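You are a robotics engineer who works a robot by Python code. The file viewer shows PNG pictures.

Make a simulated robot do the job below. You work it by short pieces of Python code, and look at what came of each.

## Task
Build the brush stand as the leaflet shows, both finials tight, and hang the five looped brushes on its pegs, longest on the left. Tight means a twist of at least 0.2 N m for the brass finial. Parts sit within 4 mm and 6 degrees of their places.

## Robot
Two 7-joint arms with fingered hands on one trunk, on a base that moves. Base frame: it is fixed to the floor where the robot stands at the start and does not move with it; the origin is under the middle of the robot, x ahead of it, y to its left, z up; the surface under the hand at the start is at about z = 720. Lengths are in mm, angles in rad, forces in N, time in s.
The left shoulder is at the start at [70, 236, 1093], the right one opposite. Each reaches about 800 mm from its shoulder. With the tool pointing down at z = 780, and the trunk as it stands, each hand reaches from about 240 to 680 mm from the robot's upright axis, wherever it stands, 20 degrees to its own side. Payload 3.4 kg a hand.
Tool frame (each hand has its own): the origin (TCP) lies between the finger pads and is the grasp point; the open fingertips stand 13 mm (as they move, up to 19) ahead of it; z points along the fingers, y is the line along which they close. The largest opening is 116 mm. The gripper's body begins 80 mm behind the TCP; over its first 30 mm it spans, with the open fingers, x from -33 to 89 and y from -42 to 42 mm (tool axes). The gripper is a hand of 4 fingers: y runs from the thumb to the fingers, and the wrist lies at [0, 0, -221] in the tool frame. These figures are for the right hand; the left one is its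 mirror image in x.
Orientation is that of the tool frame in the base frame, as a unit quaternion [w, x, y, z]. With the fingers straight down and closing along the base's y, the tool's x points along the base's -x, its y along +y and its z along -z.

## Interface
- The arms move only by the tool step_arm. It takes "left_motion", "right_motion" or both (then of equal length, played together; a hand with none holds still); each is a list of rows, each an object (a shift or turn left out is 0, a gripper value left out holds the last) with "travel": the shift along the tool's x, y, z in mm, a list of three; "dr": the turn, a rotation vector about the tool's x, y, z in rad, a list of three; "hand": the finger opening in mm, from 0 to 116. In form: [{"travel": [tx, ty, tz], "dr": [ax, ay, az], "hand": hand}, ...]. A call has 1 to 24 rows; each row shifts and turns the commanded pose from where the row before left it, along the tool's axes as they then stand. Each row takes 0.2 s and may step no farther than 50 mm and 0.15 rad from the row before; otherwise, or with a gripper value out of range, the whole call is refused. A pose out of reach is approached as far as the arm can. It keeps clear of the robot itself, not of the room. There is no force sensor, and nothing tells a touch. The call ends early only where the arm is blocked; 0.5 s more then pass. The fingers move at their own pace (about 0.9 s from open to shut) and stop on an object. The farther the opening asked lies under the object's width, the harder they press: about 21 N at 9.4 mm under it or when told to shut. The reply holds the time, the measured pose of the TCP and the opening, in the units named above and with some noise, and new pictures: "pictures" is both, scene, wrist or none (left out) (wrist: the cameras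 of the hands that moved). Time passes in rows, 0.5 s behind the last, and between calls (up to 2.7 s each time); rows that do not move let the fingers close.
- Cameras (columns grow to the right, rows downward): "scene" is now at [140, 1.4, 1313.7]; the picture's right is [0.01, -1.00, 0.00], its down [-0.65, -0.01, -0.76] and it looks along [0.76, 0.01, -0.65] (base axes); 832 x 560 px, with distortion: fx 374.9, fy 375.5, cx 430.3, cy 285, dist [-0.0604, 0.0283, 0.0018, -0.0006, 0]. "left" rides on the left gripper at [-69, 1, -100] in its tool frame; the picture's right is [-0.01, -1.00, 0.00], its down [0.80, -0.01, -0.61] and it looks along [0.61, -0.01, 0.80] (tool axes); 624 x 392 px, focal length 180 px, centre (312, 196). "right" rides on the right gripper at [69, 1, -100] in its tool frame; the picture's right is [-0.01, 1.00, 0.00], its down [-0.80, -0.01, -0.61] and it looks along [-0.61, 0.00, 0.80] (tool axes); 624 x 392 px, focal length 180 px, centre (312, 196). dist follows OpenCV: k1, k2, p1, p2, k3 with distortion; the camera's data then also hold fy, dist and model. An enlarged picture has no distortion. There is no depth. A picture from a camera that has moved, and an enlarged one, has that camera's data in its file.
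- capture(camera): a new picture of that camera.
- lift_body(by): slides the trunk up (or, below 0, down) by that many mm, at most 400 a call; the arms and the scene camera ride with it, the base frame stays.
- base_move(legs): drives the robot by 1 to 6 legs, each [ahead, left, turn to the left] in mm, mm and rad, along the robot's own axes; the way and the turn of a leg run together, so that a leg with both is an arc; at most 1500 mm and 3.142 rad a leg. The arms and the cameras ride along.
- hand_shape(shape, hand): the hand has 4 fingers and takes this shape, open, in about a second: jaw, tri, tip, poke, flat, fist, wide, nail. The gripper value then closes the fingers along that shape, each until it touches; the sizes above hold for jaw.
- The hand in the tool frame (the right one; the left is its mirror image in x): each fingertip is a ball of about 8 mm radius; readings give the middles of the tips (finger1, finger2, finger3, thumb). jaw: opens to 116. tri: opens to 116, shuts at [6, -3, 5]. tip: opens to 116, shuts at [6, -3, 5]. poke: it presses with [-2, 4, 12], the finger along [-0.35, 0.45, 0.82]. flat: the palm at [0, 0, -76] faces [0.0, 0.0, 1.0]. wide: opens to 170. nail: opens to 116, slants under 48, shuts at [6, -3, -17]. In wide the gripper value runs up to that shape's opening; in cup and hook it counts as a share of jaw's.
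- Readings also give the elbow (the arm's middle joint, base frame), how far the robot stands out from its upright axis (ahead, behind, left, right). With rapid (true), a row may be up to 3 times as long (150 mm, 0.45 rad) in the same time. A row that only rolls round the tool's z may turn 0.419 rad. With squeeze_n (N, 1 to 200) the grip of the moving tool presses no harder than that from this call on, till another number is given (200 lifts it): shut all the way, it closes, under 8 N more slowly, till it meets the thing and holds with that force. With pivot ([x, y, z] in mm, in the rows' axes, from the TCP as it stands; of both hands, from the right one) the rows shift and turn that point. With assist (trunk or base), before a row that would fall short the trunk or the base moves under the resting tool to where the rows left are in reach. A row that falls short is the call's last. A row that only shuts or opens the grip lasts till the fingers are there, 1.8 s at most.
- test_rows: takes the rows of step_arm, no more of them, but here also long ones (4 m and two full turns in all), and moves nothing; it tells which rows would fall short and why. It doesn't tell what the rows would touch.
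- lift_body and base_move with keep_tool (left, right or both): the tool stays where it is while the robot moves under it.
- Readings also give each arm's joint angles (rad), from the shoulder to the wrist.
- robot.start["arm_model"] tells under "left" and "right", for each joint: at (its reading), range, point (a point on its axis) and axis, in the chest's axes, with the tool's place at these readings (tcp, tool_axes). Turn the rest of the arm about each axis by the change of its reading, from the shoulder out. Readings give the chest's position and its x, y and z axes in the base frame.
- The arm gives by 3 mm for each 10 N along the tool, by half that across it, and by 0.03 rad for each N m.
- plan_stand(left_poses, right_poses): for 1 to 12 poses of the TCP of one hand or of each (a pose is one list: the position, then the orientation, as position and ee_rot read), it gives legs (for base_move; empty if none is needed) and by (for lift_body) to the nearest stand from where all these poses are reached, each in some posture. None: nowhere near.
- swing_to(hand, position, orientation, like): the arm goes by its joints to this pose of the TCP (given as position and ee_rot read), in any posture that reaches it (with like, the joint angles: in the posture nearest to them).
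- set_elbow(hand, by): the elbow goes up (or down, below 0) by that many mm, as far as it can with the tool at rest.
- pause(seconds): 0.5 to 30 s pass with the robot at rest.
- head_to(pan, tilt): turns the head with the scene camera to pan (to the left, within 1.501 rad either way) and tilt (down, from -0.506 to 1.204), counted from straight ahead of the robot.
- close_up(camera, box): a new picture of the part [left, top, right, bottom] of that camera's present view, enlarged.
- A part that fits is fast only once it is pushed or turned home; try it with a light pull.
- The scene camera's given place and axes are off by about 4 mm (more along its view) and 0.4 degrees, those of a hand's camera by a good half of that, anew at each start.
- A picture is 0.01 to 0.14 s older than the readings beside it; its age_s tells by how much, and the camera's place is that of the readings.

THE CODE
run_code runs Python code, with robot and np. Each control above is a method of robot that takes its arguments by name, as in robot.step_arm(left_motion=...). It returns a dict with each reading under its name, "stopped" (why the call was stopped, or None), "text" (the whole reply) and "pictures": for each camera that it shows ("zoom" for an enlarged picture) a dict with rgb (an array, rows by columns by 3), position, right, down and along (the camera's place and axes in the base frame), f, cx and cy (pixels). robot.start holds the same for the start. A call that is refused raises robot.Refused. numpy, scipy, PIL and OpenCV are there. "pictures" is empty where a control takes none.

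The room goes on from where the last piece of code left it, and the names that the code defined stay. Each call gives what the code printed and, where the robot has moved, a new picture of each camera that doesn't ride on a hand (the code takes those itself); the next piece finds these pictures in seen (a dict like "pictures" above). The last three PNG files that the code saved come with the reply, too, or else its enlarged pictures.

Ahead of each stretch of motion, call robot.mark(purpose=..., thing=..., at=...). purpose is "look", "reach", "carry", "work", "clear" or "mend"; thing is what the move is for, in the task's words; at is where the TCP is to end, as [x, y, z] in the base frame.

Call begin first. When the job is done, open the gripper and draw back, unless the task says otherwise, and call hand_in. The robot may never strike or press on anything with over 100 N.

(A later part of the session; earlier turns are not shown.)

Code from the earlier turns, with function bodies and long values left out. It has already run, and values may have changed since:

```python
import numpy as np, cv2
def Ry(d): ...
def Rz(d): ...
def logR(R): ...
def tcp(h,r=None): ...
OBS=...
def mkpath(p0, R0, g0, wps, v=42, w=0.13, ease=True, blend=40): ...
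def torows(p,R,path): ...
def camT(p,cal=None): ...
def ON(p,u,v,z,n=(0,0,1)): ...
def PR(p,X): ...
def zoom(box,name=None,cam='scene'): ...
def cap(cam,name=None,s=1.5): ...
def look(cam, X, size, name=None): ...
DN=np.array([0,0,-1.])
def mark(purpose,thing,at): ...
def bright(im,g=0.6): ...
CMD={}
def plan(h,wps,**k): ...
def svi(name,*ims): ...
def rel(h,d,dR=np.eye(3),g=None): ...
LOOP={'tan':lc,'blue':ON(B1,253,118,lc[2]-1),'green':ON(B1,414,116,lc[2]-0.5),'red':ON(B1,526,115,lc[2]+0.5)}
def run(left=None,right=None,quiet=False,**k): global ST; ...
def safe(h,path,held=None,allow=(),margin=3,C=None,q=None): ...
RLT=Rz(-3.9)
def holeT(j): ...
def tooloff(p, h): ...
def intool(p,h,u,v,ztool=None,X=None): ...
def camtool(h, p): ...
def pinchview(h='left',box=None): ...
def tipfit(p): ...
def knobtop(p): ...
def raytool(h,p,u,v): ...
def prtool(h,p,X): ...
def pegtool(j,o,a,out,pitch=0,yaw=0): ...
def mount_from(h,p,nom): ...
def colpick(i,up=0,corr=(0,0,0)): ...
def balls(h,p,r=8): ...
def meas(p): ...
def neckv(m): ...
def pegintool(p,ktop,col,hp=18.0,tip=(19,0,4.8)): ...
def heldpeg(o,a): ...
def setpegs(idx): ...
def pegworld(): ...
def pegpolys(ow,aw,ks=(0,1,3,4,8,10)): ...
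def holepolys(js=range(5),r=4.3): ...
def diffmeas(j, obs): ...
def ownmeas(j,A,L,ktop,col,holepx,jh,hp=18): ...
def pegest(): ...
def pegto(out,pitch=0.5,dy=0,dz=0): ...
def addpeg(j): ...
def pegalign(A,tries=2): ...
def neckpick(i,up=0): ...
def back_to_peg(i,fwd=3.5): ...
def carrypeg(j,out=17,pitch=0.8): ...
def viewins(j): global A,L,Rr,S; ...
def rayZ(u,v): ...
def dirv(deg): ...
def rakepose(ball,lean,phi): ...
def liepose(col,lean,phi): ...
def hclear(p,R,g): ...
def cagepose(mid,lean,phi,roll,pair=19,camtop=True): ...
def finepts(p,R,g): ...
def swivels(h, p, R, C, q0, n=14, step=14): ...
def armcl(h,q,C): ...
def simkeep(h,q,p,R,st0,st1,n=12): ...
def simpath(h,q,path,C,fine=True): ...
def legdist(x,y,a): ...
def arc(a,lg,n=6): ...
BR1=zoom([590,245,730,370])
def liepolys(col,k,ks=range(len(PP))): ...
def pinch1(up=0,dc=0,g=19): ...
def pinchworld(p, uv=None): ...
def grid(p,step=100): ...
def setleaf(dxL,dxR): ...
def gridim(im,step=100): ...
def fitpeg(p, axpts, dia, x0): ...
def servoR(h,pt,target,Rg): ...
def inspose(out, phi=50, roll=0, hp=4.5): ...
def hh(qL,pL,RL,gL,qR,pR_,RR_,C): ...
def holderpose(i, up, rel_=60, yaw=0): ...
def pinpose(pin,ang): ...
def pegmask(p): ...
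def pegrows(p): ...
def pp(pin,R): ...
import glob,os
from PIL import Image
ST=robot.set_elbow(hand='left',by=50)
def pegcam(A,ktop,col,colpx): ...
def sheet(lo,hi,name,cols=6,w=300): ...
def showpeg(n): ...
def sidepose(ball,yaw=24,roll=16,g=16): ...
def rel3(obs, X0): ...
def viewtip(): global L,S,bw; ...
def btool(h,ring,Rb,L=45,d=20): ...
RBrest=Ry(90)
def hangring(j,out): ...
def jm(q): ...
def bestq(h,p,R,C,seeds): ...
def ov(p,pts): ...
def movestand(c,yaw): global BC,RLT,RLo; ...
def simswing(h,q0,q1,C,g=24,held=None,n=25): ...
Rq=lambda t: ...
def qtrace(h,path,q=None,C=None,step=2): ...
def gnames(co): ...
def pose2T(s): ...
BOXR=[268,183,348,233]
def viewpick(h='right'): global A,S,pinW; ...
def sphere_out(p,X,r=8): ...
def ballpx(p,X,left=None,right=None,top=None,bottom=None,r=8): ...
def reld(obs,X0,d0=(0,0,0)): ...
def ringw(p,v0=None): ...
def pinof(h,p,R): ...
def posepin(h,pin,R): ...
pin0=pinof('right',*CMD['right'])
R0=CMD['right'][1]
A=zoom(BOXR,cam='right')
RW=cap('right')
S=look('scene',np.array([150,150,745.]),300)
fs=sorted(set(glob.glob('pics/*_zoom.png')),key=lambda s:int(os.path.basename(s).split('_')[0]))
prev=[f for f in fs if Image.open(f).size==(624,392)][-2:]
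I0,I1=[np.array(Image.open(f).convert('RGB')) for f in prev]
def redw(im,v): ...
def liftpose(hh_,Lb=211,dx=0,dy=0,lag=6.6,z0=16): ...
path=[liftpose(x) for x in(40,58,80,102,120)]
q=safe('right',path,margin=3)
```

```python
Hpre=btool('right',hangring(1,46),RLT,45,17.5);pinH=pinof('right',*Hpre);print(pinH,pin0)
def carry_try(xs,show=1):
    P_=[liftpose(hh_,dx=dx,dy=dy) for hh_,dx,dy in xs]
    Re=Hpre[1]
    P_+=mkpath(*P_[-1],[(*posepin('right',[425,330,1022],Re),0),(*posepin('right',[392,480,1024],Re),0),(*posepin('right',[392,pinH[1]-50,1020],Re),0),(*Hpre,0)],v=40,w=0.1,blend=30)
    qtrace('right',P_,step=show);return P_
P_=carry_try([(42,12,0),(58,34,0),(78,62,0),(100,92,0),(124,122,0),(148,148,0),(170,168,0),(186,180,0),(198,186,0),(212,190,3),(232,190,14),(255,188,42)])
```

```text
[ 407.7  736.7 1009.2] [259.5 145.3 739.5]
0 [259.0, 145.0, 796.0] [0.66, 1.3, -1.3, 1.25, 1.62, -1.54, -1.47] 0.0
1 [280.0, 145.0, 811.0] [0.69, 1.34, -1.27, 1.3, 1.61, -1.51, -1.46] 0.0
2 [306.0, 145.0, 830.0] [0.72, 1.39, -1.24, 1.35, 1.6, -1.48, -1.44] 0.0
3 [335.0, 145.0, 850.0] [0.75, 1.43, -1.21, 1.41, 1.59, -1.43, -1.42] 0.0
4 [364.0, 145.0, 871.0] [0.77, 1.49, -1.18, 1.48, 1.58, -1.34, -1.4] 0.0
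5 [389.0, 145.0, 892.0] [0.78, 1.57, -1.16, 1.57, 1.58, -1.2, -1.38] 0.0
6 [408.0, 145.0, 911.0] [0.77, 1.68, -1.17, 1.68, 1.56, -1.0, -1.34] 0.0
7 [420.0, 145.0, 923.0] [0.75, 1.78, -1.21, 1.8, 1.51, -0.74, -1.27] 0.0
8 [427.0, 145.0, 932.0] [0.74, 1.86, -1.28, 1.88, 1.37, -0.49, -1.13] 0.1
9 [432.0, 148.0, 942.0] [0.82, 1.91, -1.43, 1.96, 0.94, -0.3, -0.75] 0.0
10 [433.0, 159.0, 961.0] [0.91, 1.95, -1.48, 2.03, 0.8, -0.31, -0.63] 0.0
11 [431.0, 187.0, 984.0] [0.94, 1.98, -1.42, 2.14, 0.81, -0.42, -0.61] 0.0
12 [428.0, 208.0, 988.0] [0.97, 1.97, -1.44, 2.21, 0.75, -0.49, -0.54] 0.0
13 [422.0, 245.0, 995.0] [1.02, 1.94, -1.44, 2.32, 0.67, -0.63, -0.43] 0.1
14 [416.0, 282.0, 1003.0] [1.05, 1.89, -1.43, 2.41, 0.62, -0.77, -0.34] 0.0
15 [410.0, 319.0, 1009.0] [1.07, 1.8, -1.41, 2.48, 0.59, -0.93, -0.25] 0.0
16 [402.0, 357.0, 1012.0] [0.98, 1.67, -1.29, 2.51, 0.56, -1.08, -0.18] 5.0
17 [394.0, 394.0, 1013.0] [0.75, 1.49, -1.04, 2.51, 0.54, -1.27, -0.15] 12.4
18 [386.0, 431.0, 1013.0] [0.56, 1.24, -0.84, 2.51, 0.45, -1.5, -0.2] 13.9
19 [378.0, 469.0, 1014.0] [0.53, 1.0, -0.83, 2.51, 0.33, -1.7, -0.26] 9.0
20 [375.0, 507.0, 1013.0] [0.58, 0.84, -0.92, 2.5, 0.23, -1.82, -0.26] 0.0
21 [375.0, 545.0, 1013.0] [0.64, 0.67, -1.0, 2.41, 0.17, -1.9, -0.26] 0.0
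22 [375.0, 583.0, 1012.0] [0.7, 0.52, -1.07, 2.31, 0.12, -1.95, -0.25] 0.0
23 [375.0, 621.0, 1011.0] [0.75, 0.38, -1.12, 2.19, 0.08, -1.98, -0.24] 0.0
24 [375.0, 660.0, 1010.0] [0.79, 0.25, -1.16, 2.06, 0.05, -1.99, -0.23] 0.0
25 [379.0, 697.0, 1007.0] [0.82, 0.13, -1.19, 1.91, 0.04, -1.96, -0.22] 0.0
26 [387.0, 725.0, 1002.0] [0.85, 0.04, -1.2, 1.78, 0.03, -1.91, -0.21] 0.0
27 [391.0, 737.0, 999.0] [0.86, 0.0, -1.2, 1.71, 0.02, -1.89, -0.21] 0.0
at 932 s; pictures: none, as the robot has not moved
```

```python
Re=Hpre[1]
def corridor(P_,j,pinH,yaws=(25,52,45,15),v=40):
    wp=[(*posepin('right',[425,330,1020],Rz(yaws[0])@Re),0),(*posepin('right',[397,480,1024],Rz(yaws[1])@Re),0)]
    if pinH[1]>640: wp+=[(*posepin('right',[392,560,1024],Rz(yaws[2])@Re),0),(*posepin('right',[392,pinH[1]-50,1020],Rz(yaws[3])@Re),0)]
    else: wp+=[(*posepin('right',[390,pinH[1]-35,1022],Rz(25)@Re),0)]
    return mkpath(*P_[-1],wp+[(*posepin('right',pinH,Re),0)],v=v,w=0.11,blend=30)
for mx in(150,190):
    k_=mx/190
    P_=[liftpose(hh_,dx=dx*k_,dy=dy) for hh_,dx,dy in[(42,12,0),(58,34,0),(78,62,0),(100,92,0),(124,122,0),(148,148,0),(170,168,0),(186,180,0),(198,186,0),(212,190,3),(232,190,14),(255,188,42)]]
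    P_+=corridor(P_,1,pinH);qtrace('right',P_,step=2)
r=robot.test_rows(right_motion=torows(*CMD['right'],P_[1::2]));print(r['text'][:1500])
```

```text
0 [256.0, 145.0, 796.0] [0.65, 1.31, -1.3, 1.26, 1.62, -1.53, -1.47] 0.0
2 [293.0, 145.0, 830.0] [0.69, 1.43, -1.25, 1.41, 1.62, -1.45, -1.42] 0.0
4 [338.0, 145.0, 871.0] [0.73, 1.59, -1.2, 1.59, 1.61, -1.28, -1.38] 0.0
6 [373.0, 145.0, 911.0] [0.74, 1.81, -1.22, 1.82, 1.58, -0.91, -1.31] 0.0
8 [388.0, 145.0, 932.0] [0.74, 1.99, -1.37, 2.01, 1.31, -0.41, -1.07] 0.0
10 [393.0, 159.0, 961.0] [1.04, 2.08, -1.64, 2.15, 0.73, -0.3, -0.63] 0.0
12 [394.0, 206.0, 988.0] [1.03, 2.1, -1.54, 2.28, 0.79, -0.4, -0.66] 0.0
14 [403.0, 276.0, 1001.0] [0.93, 2.02, -1.38, 2.34, 0.93, -0.4, -0.84] 0.0
16 [406.0, 344.0, 1010.0] [0.86, 1.92, -1.23, 2.37, 1.09, -0.43, -1.05] 0.0
18 [396.0, 408.0, 1012.0] [0.83, 1.8, -1.15, 2.39, 1.2, -0.48, -1.24] 0.0
20 [386.0, 479.0, 1014.0] [0.83, 1.58, -1.09, 2.4, 1.16, -0.63, -1.25] 0.0
22 [380.0, 555.0, 1014.0] [0.85, 1.21, -1.1, 2.44, 0.73, -1.0, -0.79] 0.0
24 [378.0, 612.0, 1012.0] [0.88, 0.83, -1.17, 2.37, 0.47, -1.41, -0.5] 0.0
26 [376.0, 666.0, 1010.0] [0.92, 0.47, -1.25, 2.19, 0.3, -1.7, -0.31] 0.0
28 [384.0, 713.0, 1004.0] [0.95, 0.19, -1.29, 1.9, 0.2, -1.84, -0.16] 0.0
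30 [391.0, 737.0, 999.0] [0.97, 0.04, -1.3, 1.71, 0.16, -1.88, -0.09] 0.0
0 [259.0, 145.0, 796.0] [0.66, 1.3, -1.3, 1.25, 1.62, -1.54, -1.47] 0.0
2 [306.0, 145.0, 830.0] [0.72, 1.39, -1.24, 1.35, 1.6, -1.48, -1.44] 0.0
4 [364.0, 145.0, 871.0] [0.77, 1.49, -1.18, 1.48, 1.58, -1.34, -1.4] 0.0
6 [408.0, 145.0, 911.0] [0.77, 1.68, -1.17, 1.68, 1.56, -1.0, -1.34] 0.0
8 [427.0, 145.0, 932.0] [0.74, 1.86, -1.28, 1.88, 1.37, -0.49, -1.13] 0.1
10 [433.0, 159.0, 961.0] [0.91, 1.95, -1.48, 2.03, 0.8, -0.31, -0.63] 0.0
12 [428.0, 206.0, 988.0] [0.92, 1.99, -1.4, 2.18, 0.84, -0.41, -0.65] 0.0
14 [417.0, 276.0, 1001.0] [0.86, 1.98, -1.3, 2.29, 0.95, -0.4, -0.83] 0.0
16 [406.0, 344.0, 1010.0] [0.79, 1.93, -1.18, 2.37, 1.08, -0.41, -1.02] 0.0
18 [396.0, 408.0, 1012.0] [0.75, 1.8, -1.08, 2.39, 1.2, -0.47, -1.23] 0.0
20 [386.0, 479.0, 1014.0] [0.76, 1.58, -1.02, 2.4, 1.16, -0.62, -1.25] 0.0
22 [380.0, 555.0, 1014.0] [0.78, 1.2, -1.03, 2.44, 0.73, -1.02, -0.81] 0.0
24 [378.0, 612.0, 1012.0] [0.82, 0.81, -1.12, 2.37, 0.45, -1.42, -0.54] 0.0
26 [376.0, 666.0, 1010.0] [0.87, 0.46, -1.21, 2.19, 0.27, -1.71, -0.35] 0.0
28 [384.0, 713.0, 1004.0] [0.91, 0.17, -1.26, 1.9, 0.16, -1.85, -0.2] 0.0
30 [391.0, 737.0, 999.0] [0.93, 0.03, -1.27, 1.71, 0.12, -1.88, -0.13] 0.0
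every row is in reach
right fingertips at the last pose, as now bent (base frame): [[1232.0, 60.0, 983.0], [1248.0, 37.0, 1009.0], [1228.0, 27.0, 1009.0], [1221.0, 54.0, 983.0]]
at 932 s; pictures: scene
```

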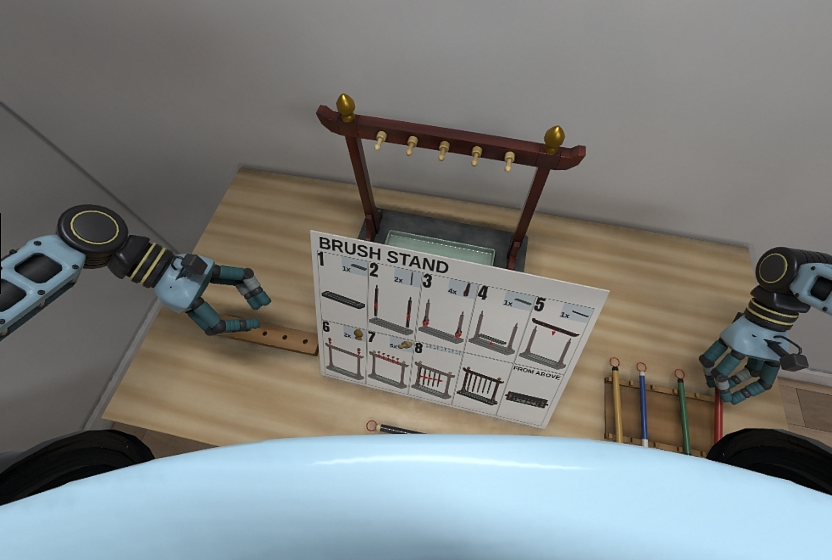

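```python
k_=160/190
LIFT=[(42,12,0),(58,34,0),(78,62,0),(100,92,0),(124,122,0),(148,148,0),(170,168,0),(186,180,0),(198,186,0),(212,190,3),(232,190,14),(255,188,42)]
P1_=[liftpose(hh_,dx=dx*k_,dy=dy) for hh_,dx,dy in LIFT]
run(right=P1_[:5],squeeze_n=6)
A=zoom(BOXR,cam='right');print(ringw(A),[redw(A['rgb'],v) for v in(8,30)],ST['right_fingertips']);RW=cap('right')
svi('a.png',bright(A['rgb'],0.65),bright(RW['rgb'],0.65))
```

```text
right at [344.  148.5 869.2] off cmd [-0.4  3.2 -2.3] mrad [ 1.9  5.9 -2.7] gap 0.4 q [0.72, 1.57, -1.17, 1.58, 1.61, -1.29, -1.38] elbow [ 107.   118.3 1224.9]
(61, 437, 377, 249.0, 285.6666666666667, 354.0) [(np.int64(275), np.int64(386), np.int64(112)), (np.int64(275), np.int64(386), np.int64(112))] [[18.9, 6.7, 3.7], [-18.8, 11.4, 4.9], [-18.5, -11.6, 5.0], [19.5, -5.3, 2.9]]
at 934 s; pictures: scene, a.png
```

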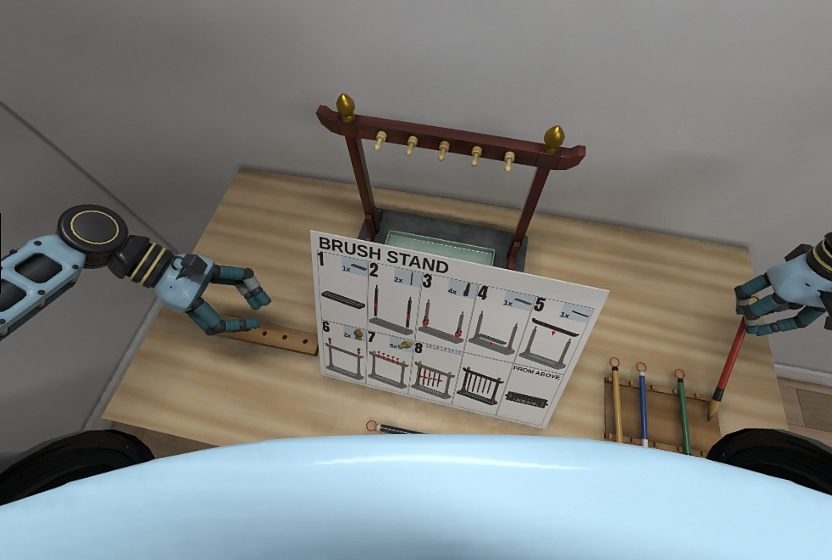

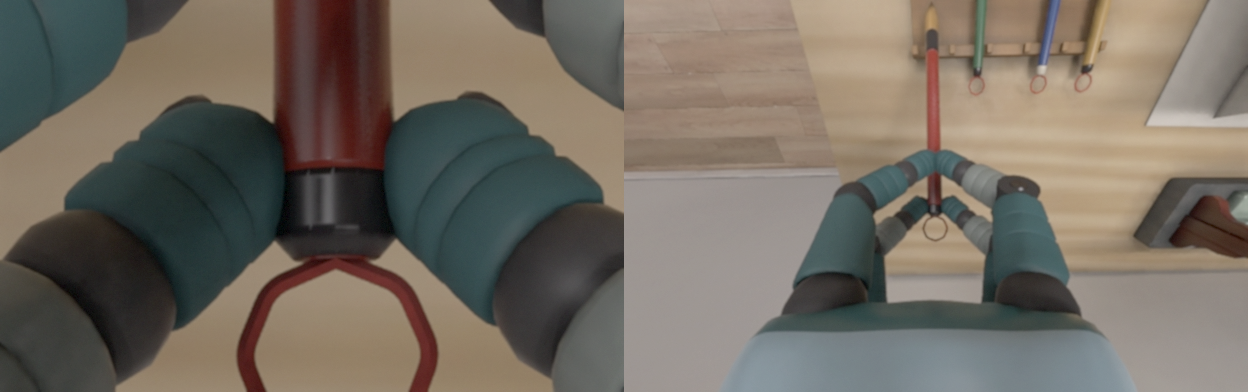

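```python
def heldbrush(h,R,Lb,d=17.5,r=7):
    dn=R.T@DN;pn=np.array([-19 if h=='right' else 19,0,4.7])
    return np.array([[*(pn+dn*s),r] for s in np.linspace(0,Lb-5,18)]+[[*(pn-dn*d+R.T@RLT@[0,y,z]),1.5] for y,z in((9,0),(-9,0),(0,9))])
offR=tcp('right')[0]-CMD['right'][0]
pinH=pinof('right',*btool('right',hangring(1,48),RLT,45,17.5))
PC=corridor(P1_,1,pinH)
q=safe('right',P1_[5:],margin=3)
q=safe('right',PC,held=heldbrush('right',Re,211),q=q,margin=5)
run(right=P1_[5:]+PC,squeeze_n=6)
BOXH=[268,195,348,255]
def viewhang(j,h='right'):
    global A,S,Lw
    A=zoom(BOXH if h=='right' else [273,187,353,247],cam=h);Lw=cap(h);S=look('scene',holeT(j)-[25,0,10],110)
    print(A['f'],A['cx'],A['cy'],A['rgb'].shape,'pinch - hole',RLT.T@(pinof(h,*tcp(h))-holeT(j)),ST[h+'_fingertips'])
    svi('a.png',bright(A['rgb'],0.65),bright(Lw['rgb'],0.65));svi('b.png',bright(S['rgb'],0.65))
viewhang(1)
```

```text
right 7 rows; ik err 0.1 q [1.02, 2.08, -1.53, 2.23, 0.76, -0.41, -0.6] q2max 2.08 elbow [ -10.3  115.2 1292.1] {}
right 19 rows; ik err 0.1 q [0.95, 0.03, -1.29, 1.72, 0.14, -1.89, -0.11] q2max 2.07 elbow [ 247.5  445.1 1082.6] {'hand-leaf': (33, 10), 'hand-pegin0': (27, 18), 'hand-pegin1': (10, 18), 'hand-pegin2': (14, 15), 'hand-pegin3': (13, 13), 'hand-pegin4': (12, 11), 'held-brRf': (33, 9), 'held-trayin': (34, 18), 'held-pegin1': (12, 18), 'held-pegin2': (17, 15), 'held-pegin3': (18, 13), 'held-pegin4': (19, 11)}
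Traceback (most recent call last):
  File "code415", line 9, in <module>
    run(right=P1_[5:]+PC,squeeze_n=6)
    ~~~^^^^^^^^^^^^^^^^^^^^^^^^^^^^^^
  File "code49", line 9, in run
    r=robot.step_arm(**{h+'_motion':torows(*CMD[h],p[a:b]) for h,p in P.items()},**k);ST=r
Refused: row 1 steps farther than a row can; nothing moved
at 934 s; pictures: scene
```

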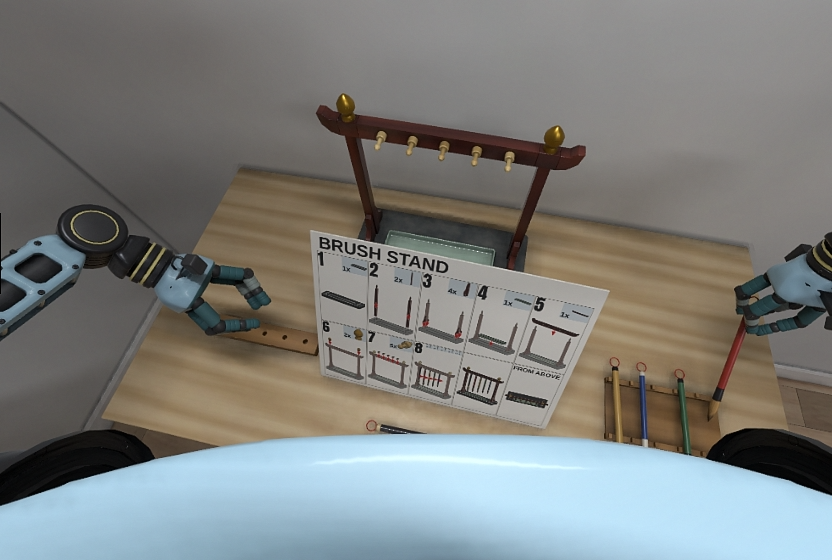

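```python
def corrwp(pinH,Re):
    wp=[(*posepin('right',[420,330,1020],Rz(25)@Re),0),(*posepin('right',[390,480,1024],Rz(52)@Re),0)]
    if pinH[1]>640: wp+=[(*posepin('right',[385,560,1024],Rz(45)@Re),0),(*posepin('right',[385,pinH[1]-45,1020],Rz(14)@Re),0)]
    else: wp+=[(*posepin('right',[385,pinH[1]-35,1022],Rz(25)@Re),0)]
    return wp+[(*posepin('right',pinH,Re),0)]
PA=plan('right',P1_[5:]+corrwp(pinH,Re),v=38,w=0.125,blend=22)
i0=next(i for i,x in enumerate(PA) if x[0][1]>200)
q=safe('right',PA[:i0],margin=3)
q=safe('right',PA[i0:],held=heldbrush('right',Re,211),q=q,margin=5)
for x in PA[:i0+1]: 
    pn=pinof('right',*x[:2]);print((pn-pin0).round().tolist(),round(float(np.degrees(np.linalg.norm(logR(x[1]@R0.T)))),1),round(float(np.degrees(np.arcsin(min(1,(pn[2]-pin0[2]+16)/211)))),1))
```

```text
right 9 rows; ik err 0.1 q [0.98, 2.07, -1.53, 2.21, 0.74, -0.37, -0.59] q2max 2.07 elbow [  -6.7  115.2 1294.5] {}
right 17 rows; ik err 0.1 q [0.91, 0.02, -1.25, 1.72, 0.09, -1.89, -0.15] q2max 2.07 elbow [ 241.3  447.  1074.7] {'hand-leaf': (34, 9), 'hand-pegin0': (27, 16), 'hand-pegin1': (10, 16), 'hand-pegin2': (18, 14), 'hand-pegin3': (21, 12), 'hand-pegin4': (19, 10), 'held-trayin': (34, 16), 'held-pegin1': (12, 16), 'held-pegin2': (24, 14), 'held-pegin3': (26, 11), 'held-pegin4': (26, 10)}
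[112.0, -0.0, 134.0] 38.9 45.3
[127.0, -0.0, 151.0] 46.0 52.3
[138.0, -0.0, 165.0] 53.1 59.3
[146.0, -0.0, 177.0] 60.2 66.3
[152.0, -0.0, 187.0] 67.3 74.2
[156.0, 0.0, 196.0] 74.4 90.0
[158.0, 1.0, 205.0] 81.5 90.0
[160.0, 10.0, 224.0] 88.5 90.0
[159.0, 38.0, 250.0] 90.0 90.0
[159.0, 75.0, 261.0] 90.1 90.0
at 934 s; pictures: none, as the robot has not moved
```

```python
run(right=PA,squeeze_n=6)
BOXH=[268,195,348,255]
def viewhang(j,h='right'):
    global A,S,Lw
    A=zoom(BOXH if h=='right' else [273,187,353,247],cam=h);Lw=cap(h);S=look('scene',holeT(j)-[25,0,10],110)
    print(A['f'],A['cx'],A['cy'],A['rgb'].shape,'pinch - hole',RLT.T@(pinof(h,*tcp(h))-holeT(j)),ST[h+'_fingertips'])
    svi('a.png',bright(A['rgb'],0.65),bright(Lw['rgb'],0.65));svi('b.png',bright(S['rgb'],0.65))
viewhang(1)
```

```text
right at [390.3 740.5 998.6] off cmd [ 1.3  3.4 -0.5] mrad [ 0.1  3.2 -3.6] gap 0.4 q [0.95, 0.04, -1.29, 1.72, 0.14, -1.89, -0.1] elbow [ 250.4  446.5 1080.8]
1172.8 338.1 6.5 (392, 624, 3) pinch - hole [-46.8   3.4 -18. ] [[18.9, 6.7, 3.7], [-18.8, 11.4, 4.9], [-18.5, -11.6, 5.0], [19.5, -5.3, 2.9]]
at 941 s; pictures: scene, a.png, b.png
```

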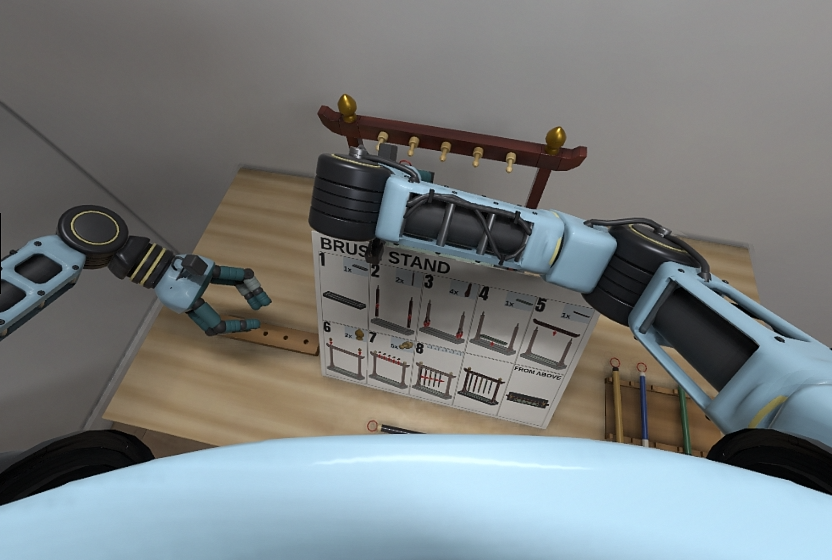

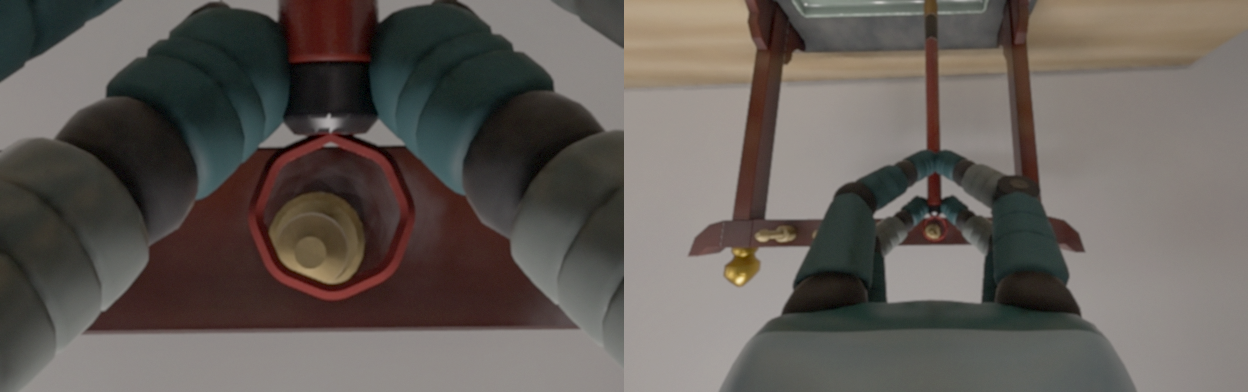

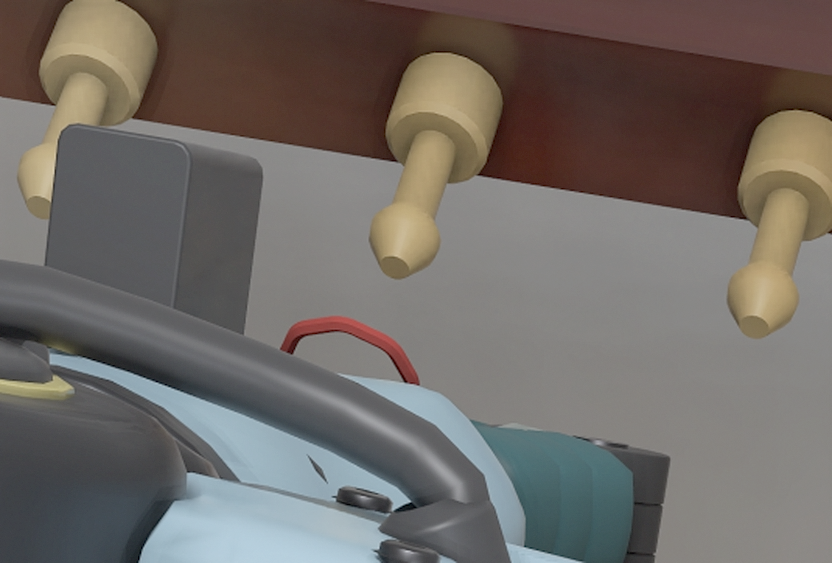

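```python
def ringoff(A,ring,rw,tip,railh):
    c,M=camT(A);pt=lambda uv,D:M@np.array([(uv[0]-A['cx'])/A['f'],(uv[1]-A['cy'])/A['f'],1])*D
    Rg=pt(ring,A['f']*19.3/rw);ax=M.T@RLT[:,0]
    Df=A['f']*28/railh*abs(ax[2]);Tp=pt(tip,Df-33.5*ax[2])
    return RLT.T@(Tp-Rg),Rg+c
dH,rgW=ringoff(A,(332,216.5),166,(310,252),181);print(dH,RLT.T@(rgW-pinof('right',*tcp('right'))))
print(RLT.T@camT(A)[1][:,2])
c,M=camT(Lw);print(PR(Lw,np.array([rgW,rgW+[0,0,-100],rgW+[0,0,-190]])))
```

```text
[10.9 -3.   4.8] [ 2.1  0.6 14.9]
[ 1.  -0.  -0.1]
[[311.1 228.1]
 [309.8 106.6]
 [308.8  14.7]]
at 941 s; pictures: none, as the robot has not moved
```

```python
run(right=[rel('right',RLT@np.array([8,-3,4.7])*u) for u in(0.55,1)],squeeze_n=6)
viewhang(1)
```

```text
right at [ 398.3  736.3 1002.3] off cmd [ 1.4  2.4 -1.5] mrad [ 0.1  3.2 -3.6] gap 0.4 q [0.96, 0.05, -1.28, 1.72, 0.16, -1.88, -0.12] elbow [ 252.5  442.2 1086.1]
1172.8 338.1 6.5 (392, 624, 3) pinch - hole [-38.6  -0.7 -14.3] [[18.9, 6.7, 3.7], [-18.8, 11.4, 4.9], [-18.5, -11.6, 5.0], [19.5, -5.3, 2.9]]
at 942 s; pictures: scene, a.png, b.png
```

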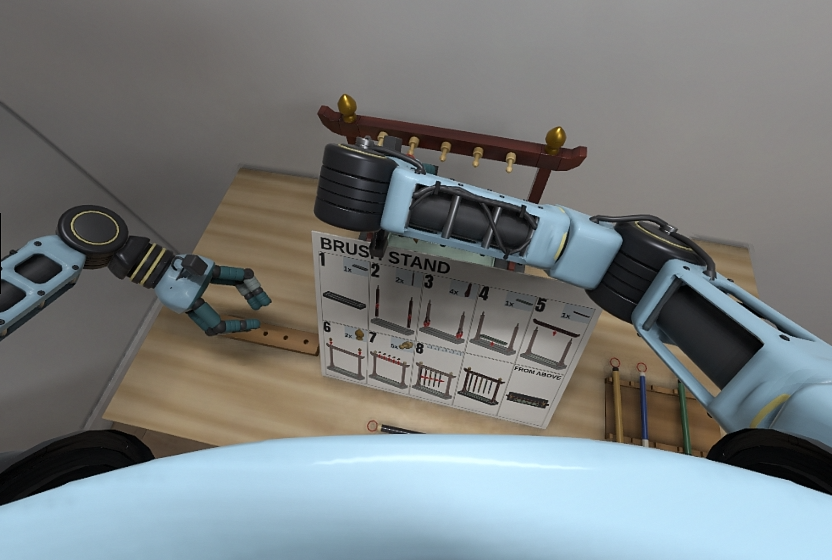

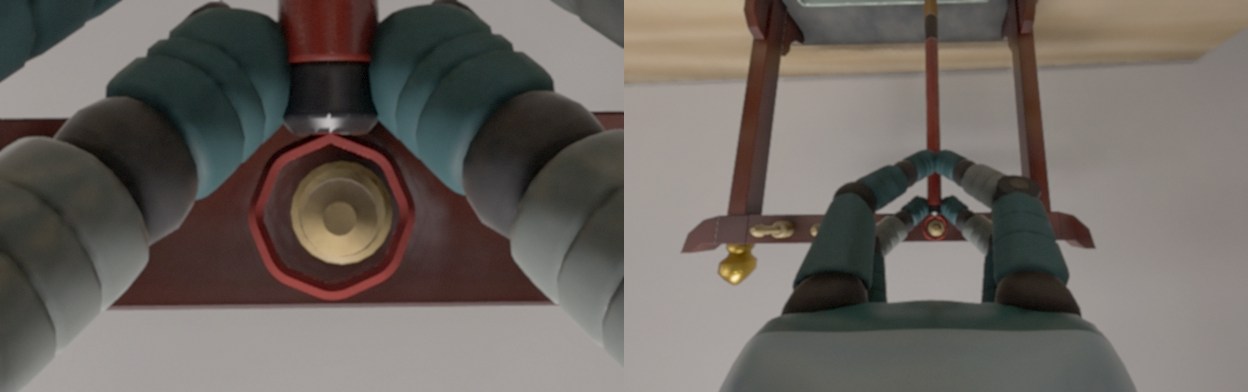

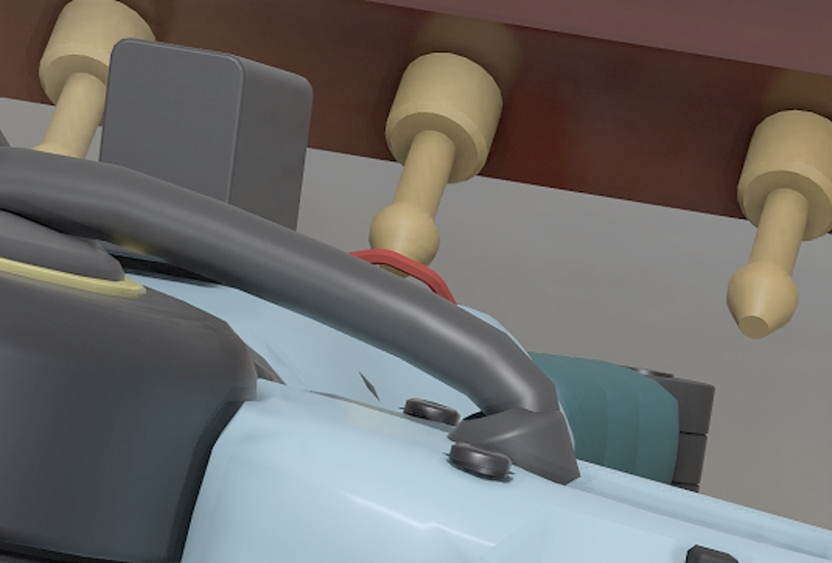

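```python
mark('carry','red brush',CMD['right'][0]+RLT@[17,0.7,-3.8])
run(right=[rel('right',RLT@np.array(d_)) for d_ in([5,0.6,0.2],[11,0.7,0.2],[16,0.7,-0.2],[17,0.7,-2.2],[17,0.7,-3.8])],squeeze_n=6)
viewhang(1)
```

```text
right at [413.6 735.8 999.2] off cmd [-0.3  1.6 -0.8] mrad [-2.8  4.4 -3.7] gap 0.4 q [0.97, 0.06, -1.26, 1.68, 0.16, -1.84, -0.13] elbow [ 253.3  441.  1088.2]
1172.8 338.1 6.5 (392, 624, 3) pinch - hole [-23.3  -0.8 -17.5] [[18.9, 6.7, 3.7], [-18.8, 11.4, 4.9], [-18.5, -11.6, 5.0], [19.5, -5.3, 2.9]]
at 943 s; pictures: scene, a.png, b.png
```

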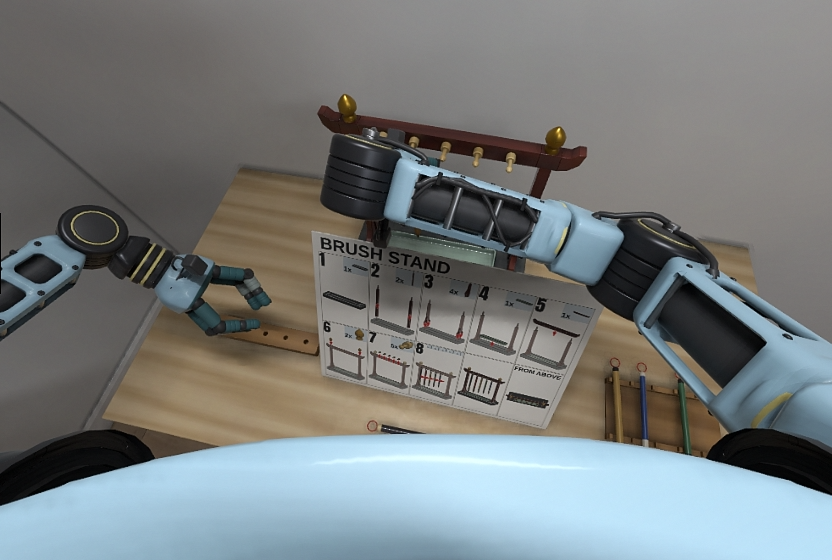

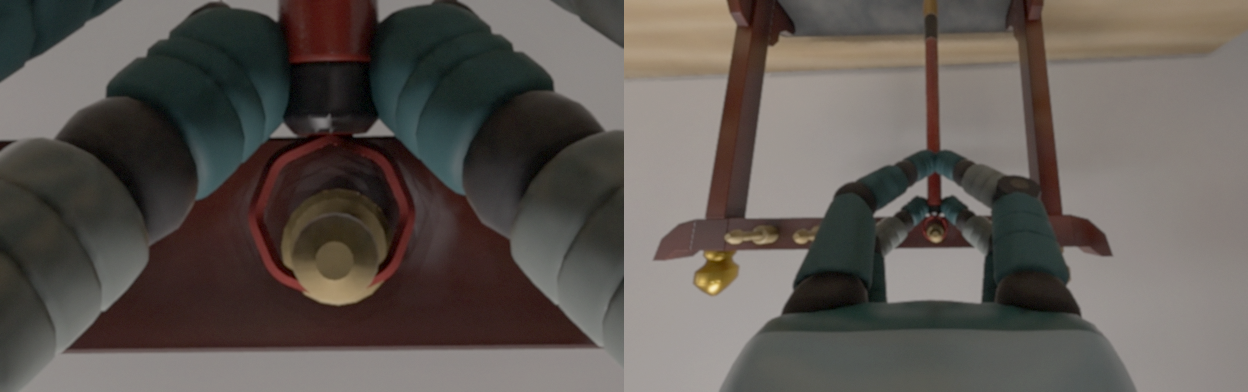

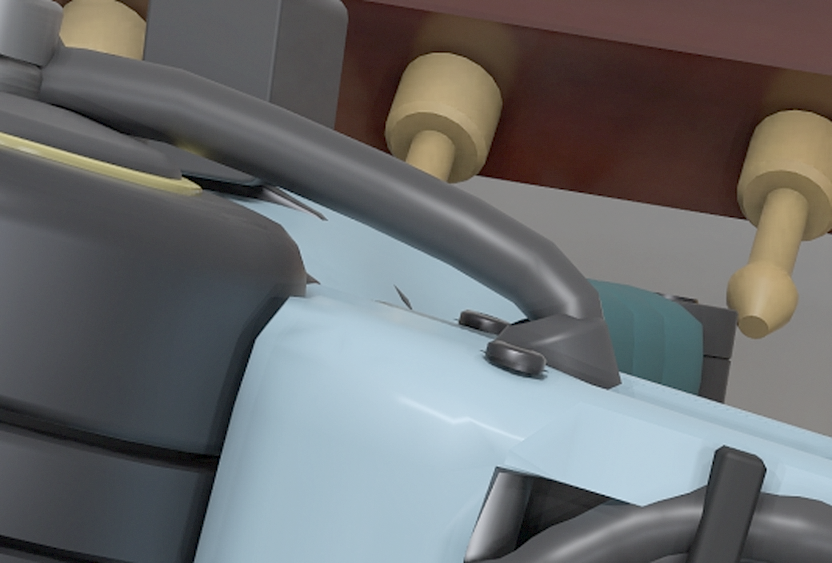

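```python
mark('clear','red brush',CMD['right'][0]+RLT@[-34,0,8])
run(right=[rel('right',RLT@[0,0,-0.3],g=18)],quiet=True)
p0=CMD['right'][0]
run(right=[(p0+RLT@np.array(d_),Re,20) for d_ in([-4,0,0.5],[-14,0,2],[-26,0,5],[-34,0,8])])
ims=[]
for k in range(4):
    Lw=cap('right');ims.append(bright(Lw['rgb'],0.65)[0:270,200:420])
    if k<3: ST=robot.pause(seconds=0.5)
svi('a.png',*ims)
A=zoom([268,185,348,245],cam='right');svi('b.png',bright(A['rgb'],0.65))
```

```text
right at [ 381.5  737.4 1005.8] off cmd [ 1.5  2.4 -1.9] mrad [-0.3  3.8 -2.6] gap 18.6 q [0.95, 0.04, -1.28, 1.76, 0.14, -1.93, -0.1] elbow [ 251.8  445.7 1078.8]
at 947 s; pictures: scene, a.png, b.png
```

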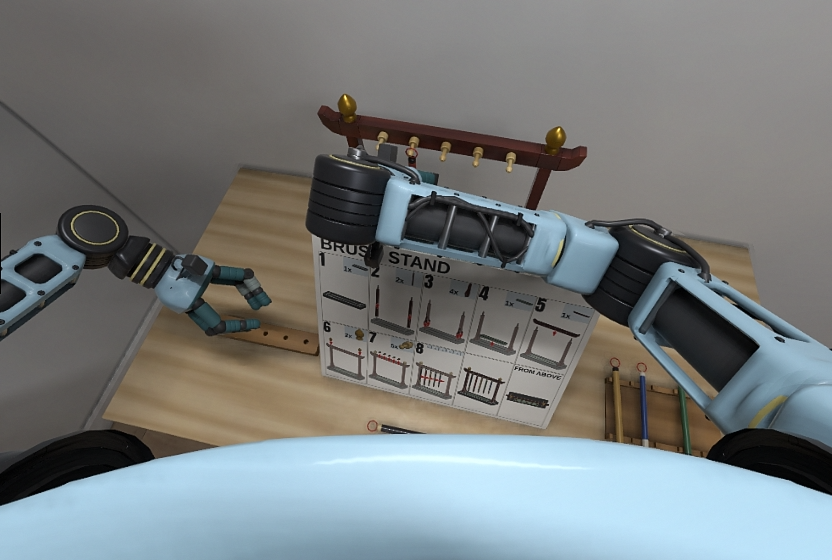

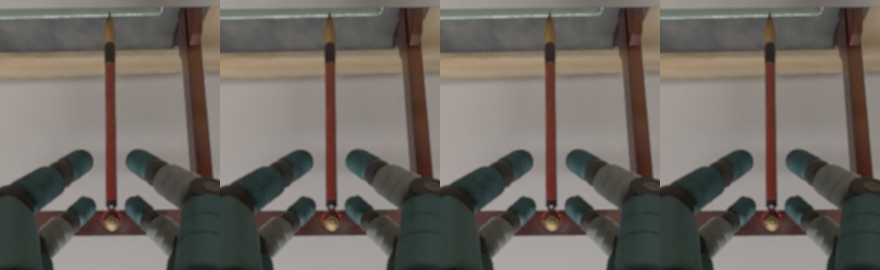

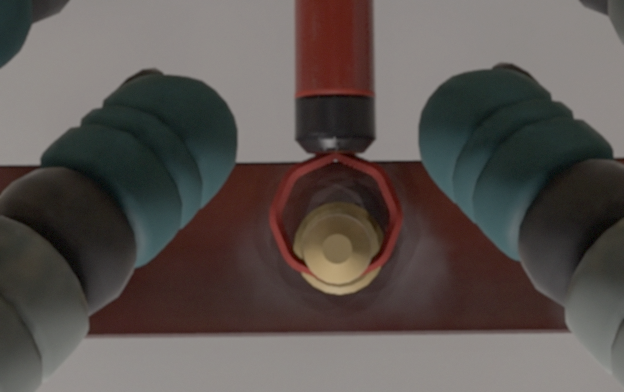

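```python
LEN={}
for n,t in(('tan',(430,540)),('blue',(458,448)),('green',(605,423)),('red',(709,434))):
    tp_=ON(BR1,*t,LOOP[n][2]);LEN[n]=np.linalg.norm(tp_-LOOP[n]);print(n,tp_,round(LEN[n],1),round(np.degrees(np.arctan2(*(LOOP[n]-tp_)[[1,0]])),1))
Lw=cap('right');c,M=camT(Lw)
def onX(p,u,v,X):
    c,M=camT(p);d=M@np.array([(u-p['cx'])/p['f'],(v-p['cy'])/p['f'],1]);return c+d*(X-c[0])/d[0]
Xh=holeT(1)[0]-19;print('red as it hangs',np.linalg.norm(onX(Lw,310,14,Xh)-onX(Lw,311,218,Xh)))
def addbrush(j,Lb): OBS['hung%d'%j]=(holeT(j)-RLT[:,0]*19+[0,0,5-(Lb+9)/2],RLT,[7,8,(Lb+9)/2])
addbrush(1,228)
```

```text
tan [ 59.2 310.9 737.3] 213.6 2.7
blue [ 91.3 270.  736.3] 181.9 0.0
green [ 76.  196.5 736.8] 197.6 0.7
red [ 53.5 154.5 737.8] 220.1 -1.1
red as it hangs 228.6277702811136
at 947 s; pictures: none, as the robot has not moved
```

```python
YAW={'tan':2.7,'green':0.7,'blue':0.0}
ZAX={'tan':737.3,'green':736.8,'blue':736.3}
def gopick(n,up=5):
    Rb=Rz(YAW[n])@RBrest;G=btool('right',LOOP[n]+[2.4,-0.8,-0.6],Rb,45,17.5);off=np.array([-1.6,3.8,-2.0]);pg=pinof('right',*G)-off+[0,0,up]
    p0,R0=CMD['right'];pn=pinof('right',p0,R0);wp=[]
    if pn[1]>660: wp+=[(*posepin('right',[385,pn[1]-50,1024],Rz(14)@Re),22),(*posepin('right',[383,560,1026],Rz(42)@Re),22)]
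    else: wp+=[(*posepin('right',[385,pn[1]-35,1026],Rz(25)@Re),22)]
    wp+=[(*posepin('right',[388,470,1018],Rz(42)@Ry(14)@Re),22),(*posepin('right',[375,0.45*pg[1]+200,940],Rz(22)@Ry(50)@Re),22),(*posepin('right',pg+[25,0,70],Rz(4)@Ry(82)@Re),22),(*posepin('right',pg+[2,0,22],G[1]),22),(*posepin('right',pg,G[1]),22)]
    return plan('right',wp,v=40,w=0.125,blend=25),G
PB,G=gopick('tan')
q=safe('right',PB,allow=('hand-brushes',),margin=5);qtrace('right',PB,step=2)
```

```text
right 22 rows; ik err 0.1 q [0.64, 0.93, -1.26, 1.28, 1.54, -1.69, -1.13] q2max 1.5 elbow [ 184.4  209.  1094. ] {'hand-table': (15, 21), 'hand-brushes': (-11, 21), 'hand-pegin1': (18, 0), 'hand-pegin2': (17, 0), 'hand-pegin3': (19, 2), 'hand-pegin4': (15, 4), 'hand-hung1': (26, 0)}
0 [377.0, 720.0, 1009.0] [0.94, 0.13, -1.28, 1.89, 0.17, -1.91, -0.14] 0.0
2 [369.0, 661.0, 1014.0] [0.89, 0.48, -1.23, 2.23, 0.28, -1.74, -0.31] 0.1
4 [370.0, 594.0, 1015.0] [0.82, 0.93, -1.11, 2.45, 0.5, -1.36, -0.54] 0.1
6 [371.0, 519.0, 1015.0] [0.8, 1.35, -1.01, 2.48, 0.89, -0.99, -0.87] 0.1
8 [372.0, 446.0, 1006.0] [0.85, 1.5, -0.98, 2.39, 1.25, -1.08, -1.11] 0.0
10 [367.0, 404.0, 983.0] [0.86, 1.47, -0.99, 2.28, 1.34, -1.28, -1.11] 0.0
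12 [361.0, 361.0, 960.0] [0.86, 1.41, -1.01, 2.13, 1.39, -1.47, -1.11] 0.0
14 [344.0, 332.0, 928.0] [0.84, 1.34, -1.06, 1.98, 1.42, -1.61, -1.08] 0.0
16 [311.0, 324.0, 882.0] [0.78, 1.25, -1.12, 1.84, 1.47, -1.67, -1.02] 0.0
18 [277.0, 316.0, 836.0] [0.72, 1.14, -1.19, 1.63, 1.53, -1.71, -1.0] 0.0
20 [250.0, 315.0, 774.0] [0.65, 0.97, -1.25, 1.33, 1.55, -1.71, -1.11] 0.0
21 [249.0, 315.0, 760.0] [0.64, 0.93, -1.26, 1.28, 1.54, -1.69, -1.13] 0.0
at 947 s; pictures: none, as the robot has not moved
```

```python
def ringw(p,v0=275,u0=200,u1=480):
    im=cv2.GaussianBlur(p['rgb'].astype(np.float32),(0,0),0.8);m=(im[...,0]-im[...,1])/np.maximum(im[...,0],1)>0.42
    m[:v0]=False;m[:,:u0]=False;m[:,u1:]=False;ys,xs=np.nonzero(m)
    return (int(xs.min()),int(xs.max()),int(xs.max()-xs.min()+1),float((xs.max()+xs.min())/2),round(float(ys[xs<=xs.min()+1].mean())),round(float(ys[xs>=xs.max()-1].mean()))) if len(xs) else None
mark('reach','tan brush',G[0])
run(right=PB)
viewpick();print(ringw(A))
```

```text
right at [250.  315.1 758.5] off cmd [ 1.1  0.2 -1.9] mrad [ 4.4 -2.5 -6.5] gap 20.0 q [0.64, 0.94, -1.26, 1.29, 1.54, -1.68, -1.12] elbow [ 183.3  203.5 1095.3]
pinch [260.1 315.6 741.8] [[18.4, 19.6, 4.8], [-19.2, 17.9, 5.2], [-18.8, -18.1, 5.2], [18.4, -19.4, 4.9]]
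A [[553.0, -168.0], [506.0, 180.0], [139.0, 182.0], [76.0, -162.0]] 1400.1 343.2 102.4 S [[338.0, 459.0], [241.0, 294.0], [545.0, 342.0], [684.0, 514.0]]
(267, 457, 191, 362.0, 335, 332)
at 952 s; pictures: scene, a.png, b.png
```

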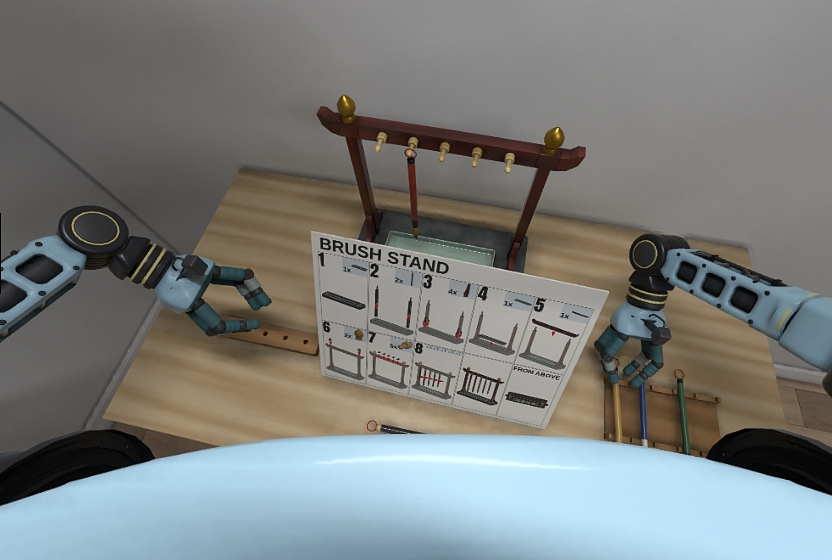

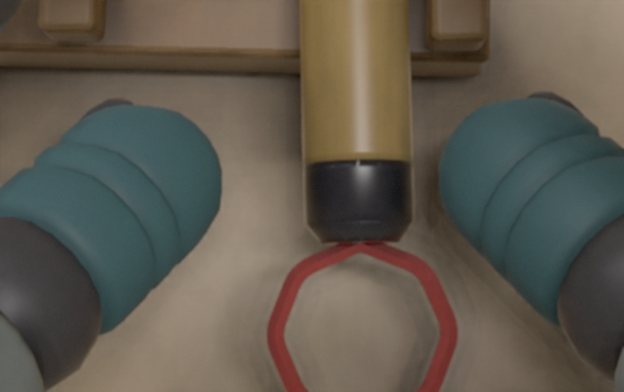

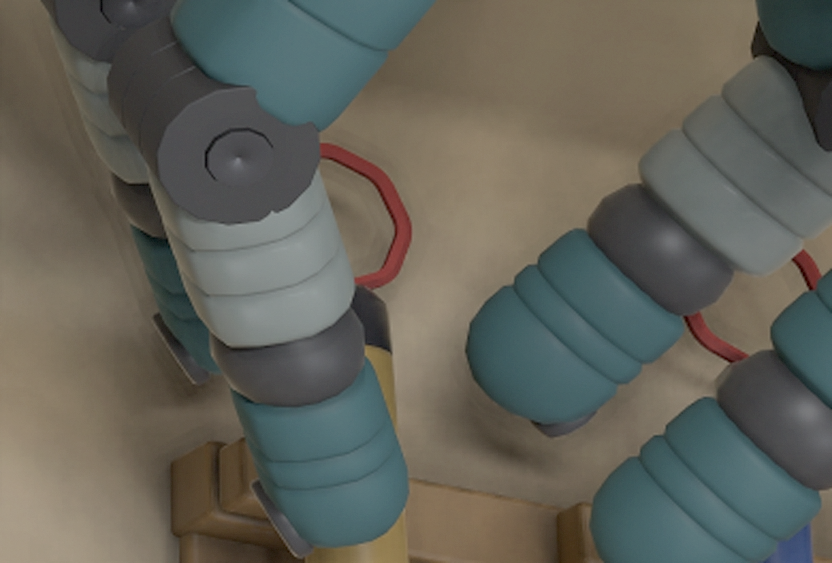

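```python
def ringmove(A,tgt=(338,355,200.7)):
    r=ringw(A);c,M=camT(A);pt=lambda u,v,w:np.array([(u-A['cx'])/A['f'],(v-A['cy'])/A['f'],1])*A['f']*19.3/w
    return M@(pt(r[3],(r[4]+r[5])/2,r[2])-pt(*tgt))
mv=ringmove(A);print(mv)
run(right=[rel('right',mv*[0.8,0.9,0.5],g=17),rel('right',mv+[0,0,0.4],g=17)])
viewpick();print(ringw(A),ringmove(A))
```

```text
[-1.9  2.3 -6.7]
right at [247.1 319.8 752. ] off cmd [ 0.1  2.6 -2.2] mrad [ 4.  -3.8 -3.4] gap 18.0 q [0.63, 0.92, -1.26, 1.28, 1.53, -1.66, -1.12] elbow [ 185.7  208.9 1090.3]
pinch [257.3 320.3 735.3] [[18.9, 16.0, 4.8], [-19.6, 16.2, 4.6], [-18.9, -17.0, 4.5], [19.4, -15.3, 3.3]]
A [[515.0, -173.0], [494.0, 190.0], [152.0, 190.0], [125.0, -163.0]] 1400.1 343.2 102.4 S [[369.0, 466.0], [257.0, 290.0], [536.0, 334.0], [650.0, 500.0]]
(233, 433, 201, 333.0, 362, 358) [ 0.5 -0.5  0.1]
at 953 s; pictures: scene, a.png, b.png
```

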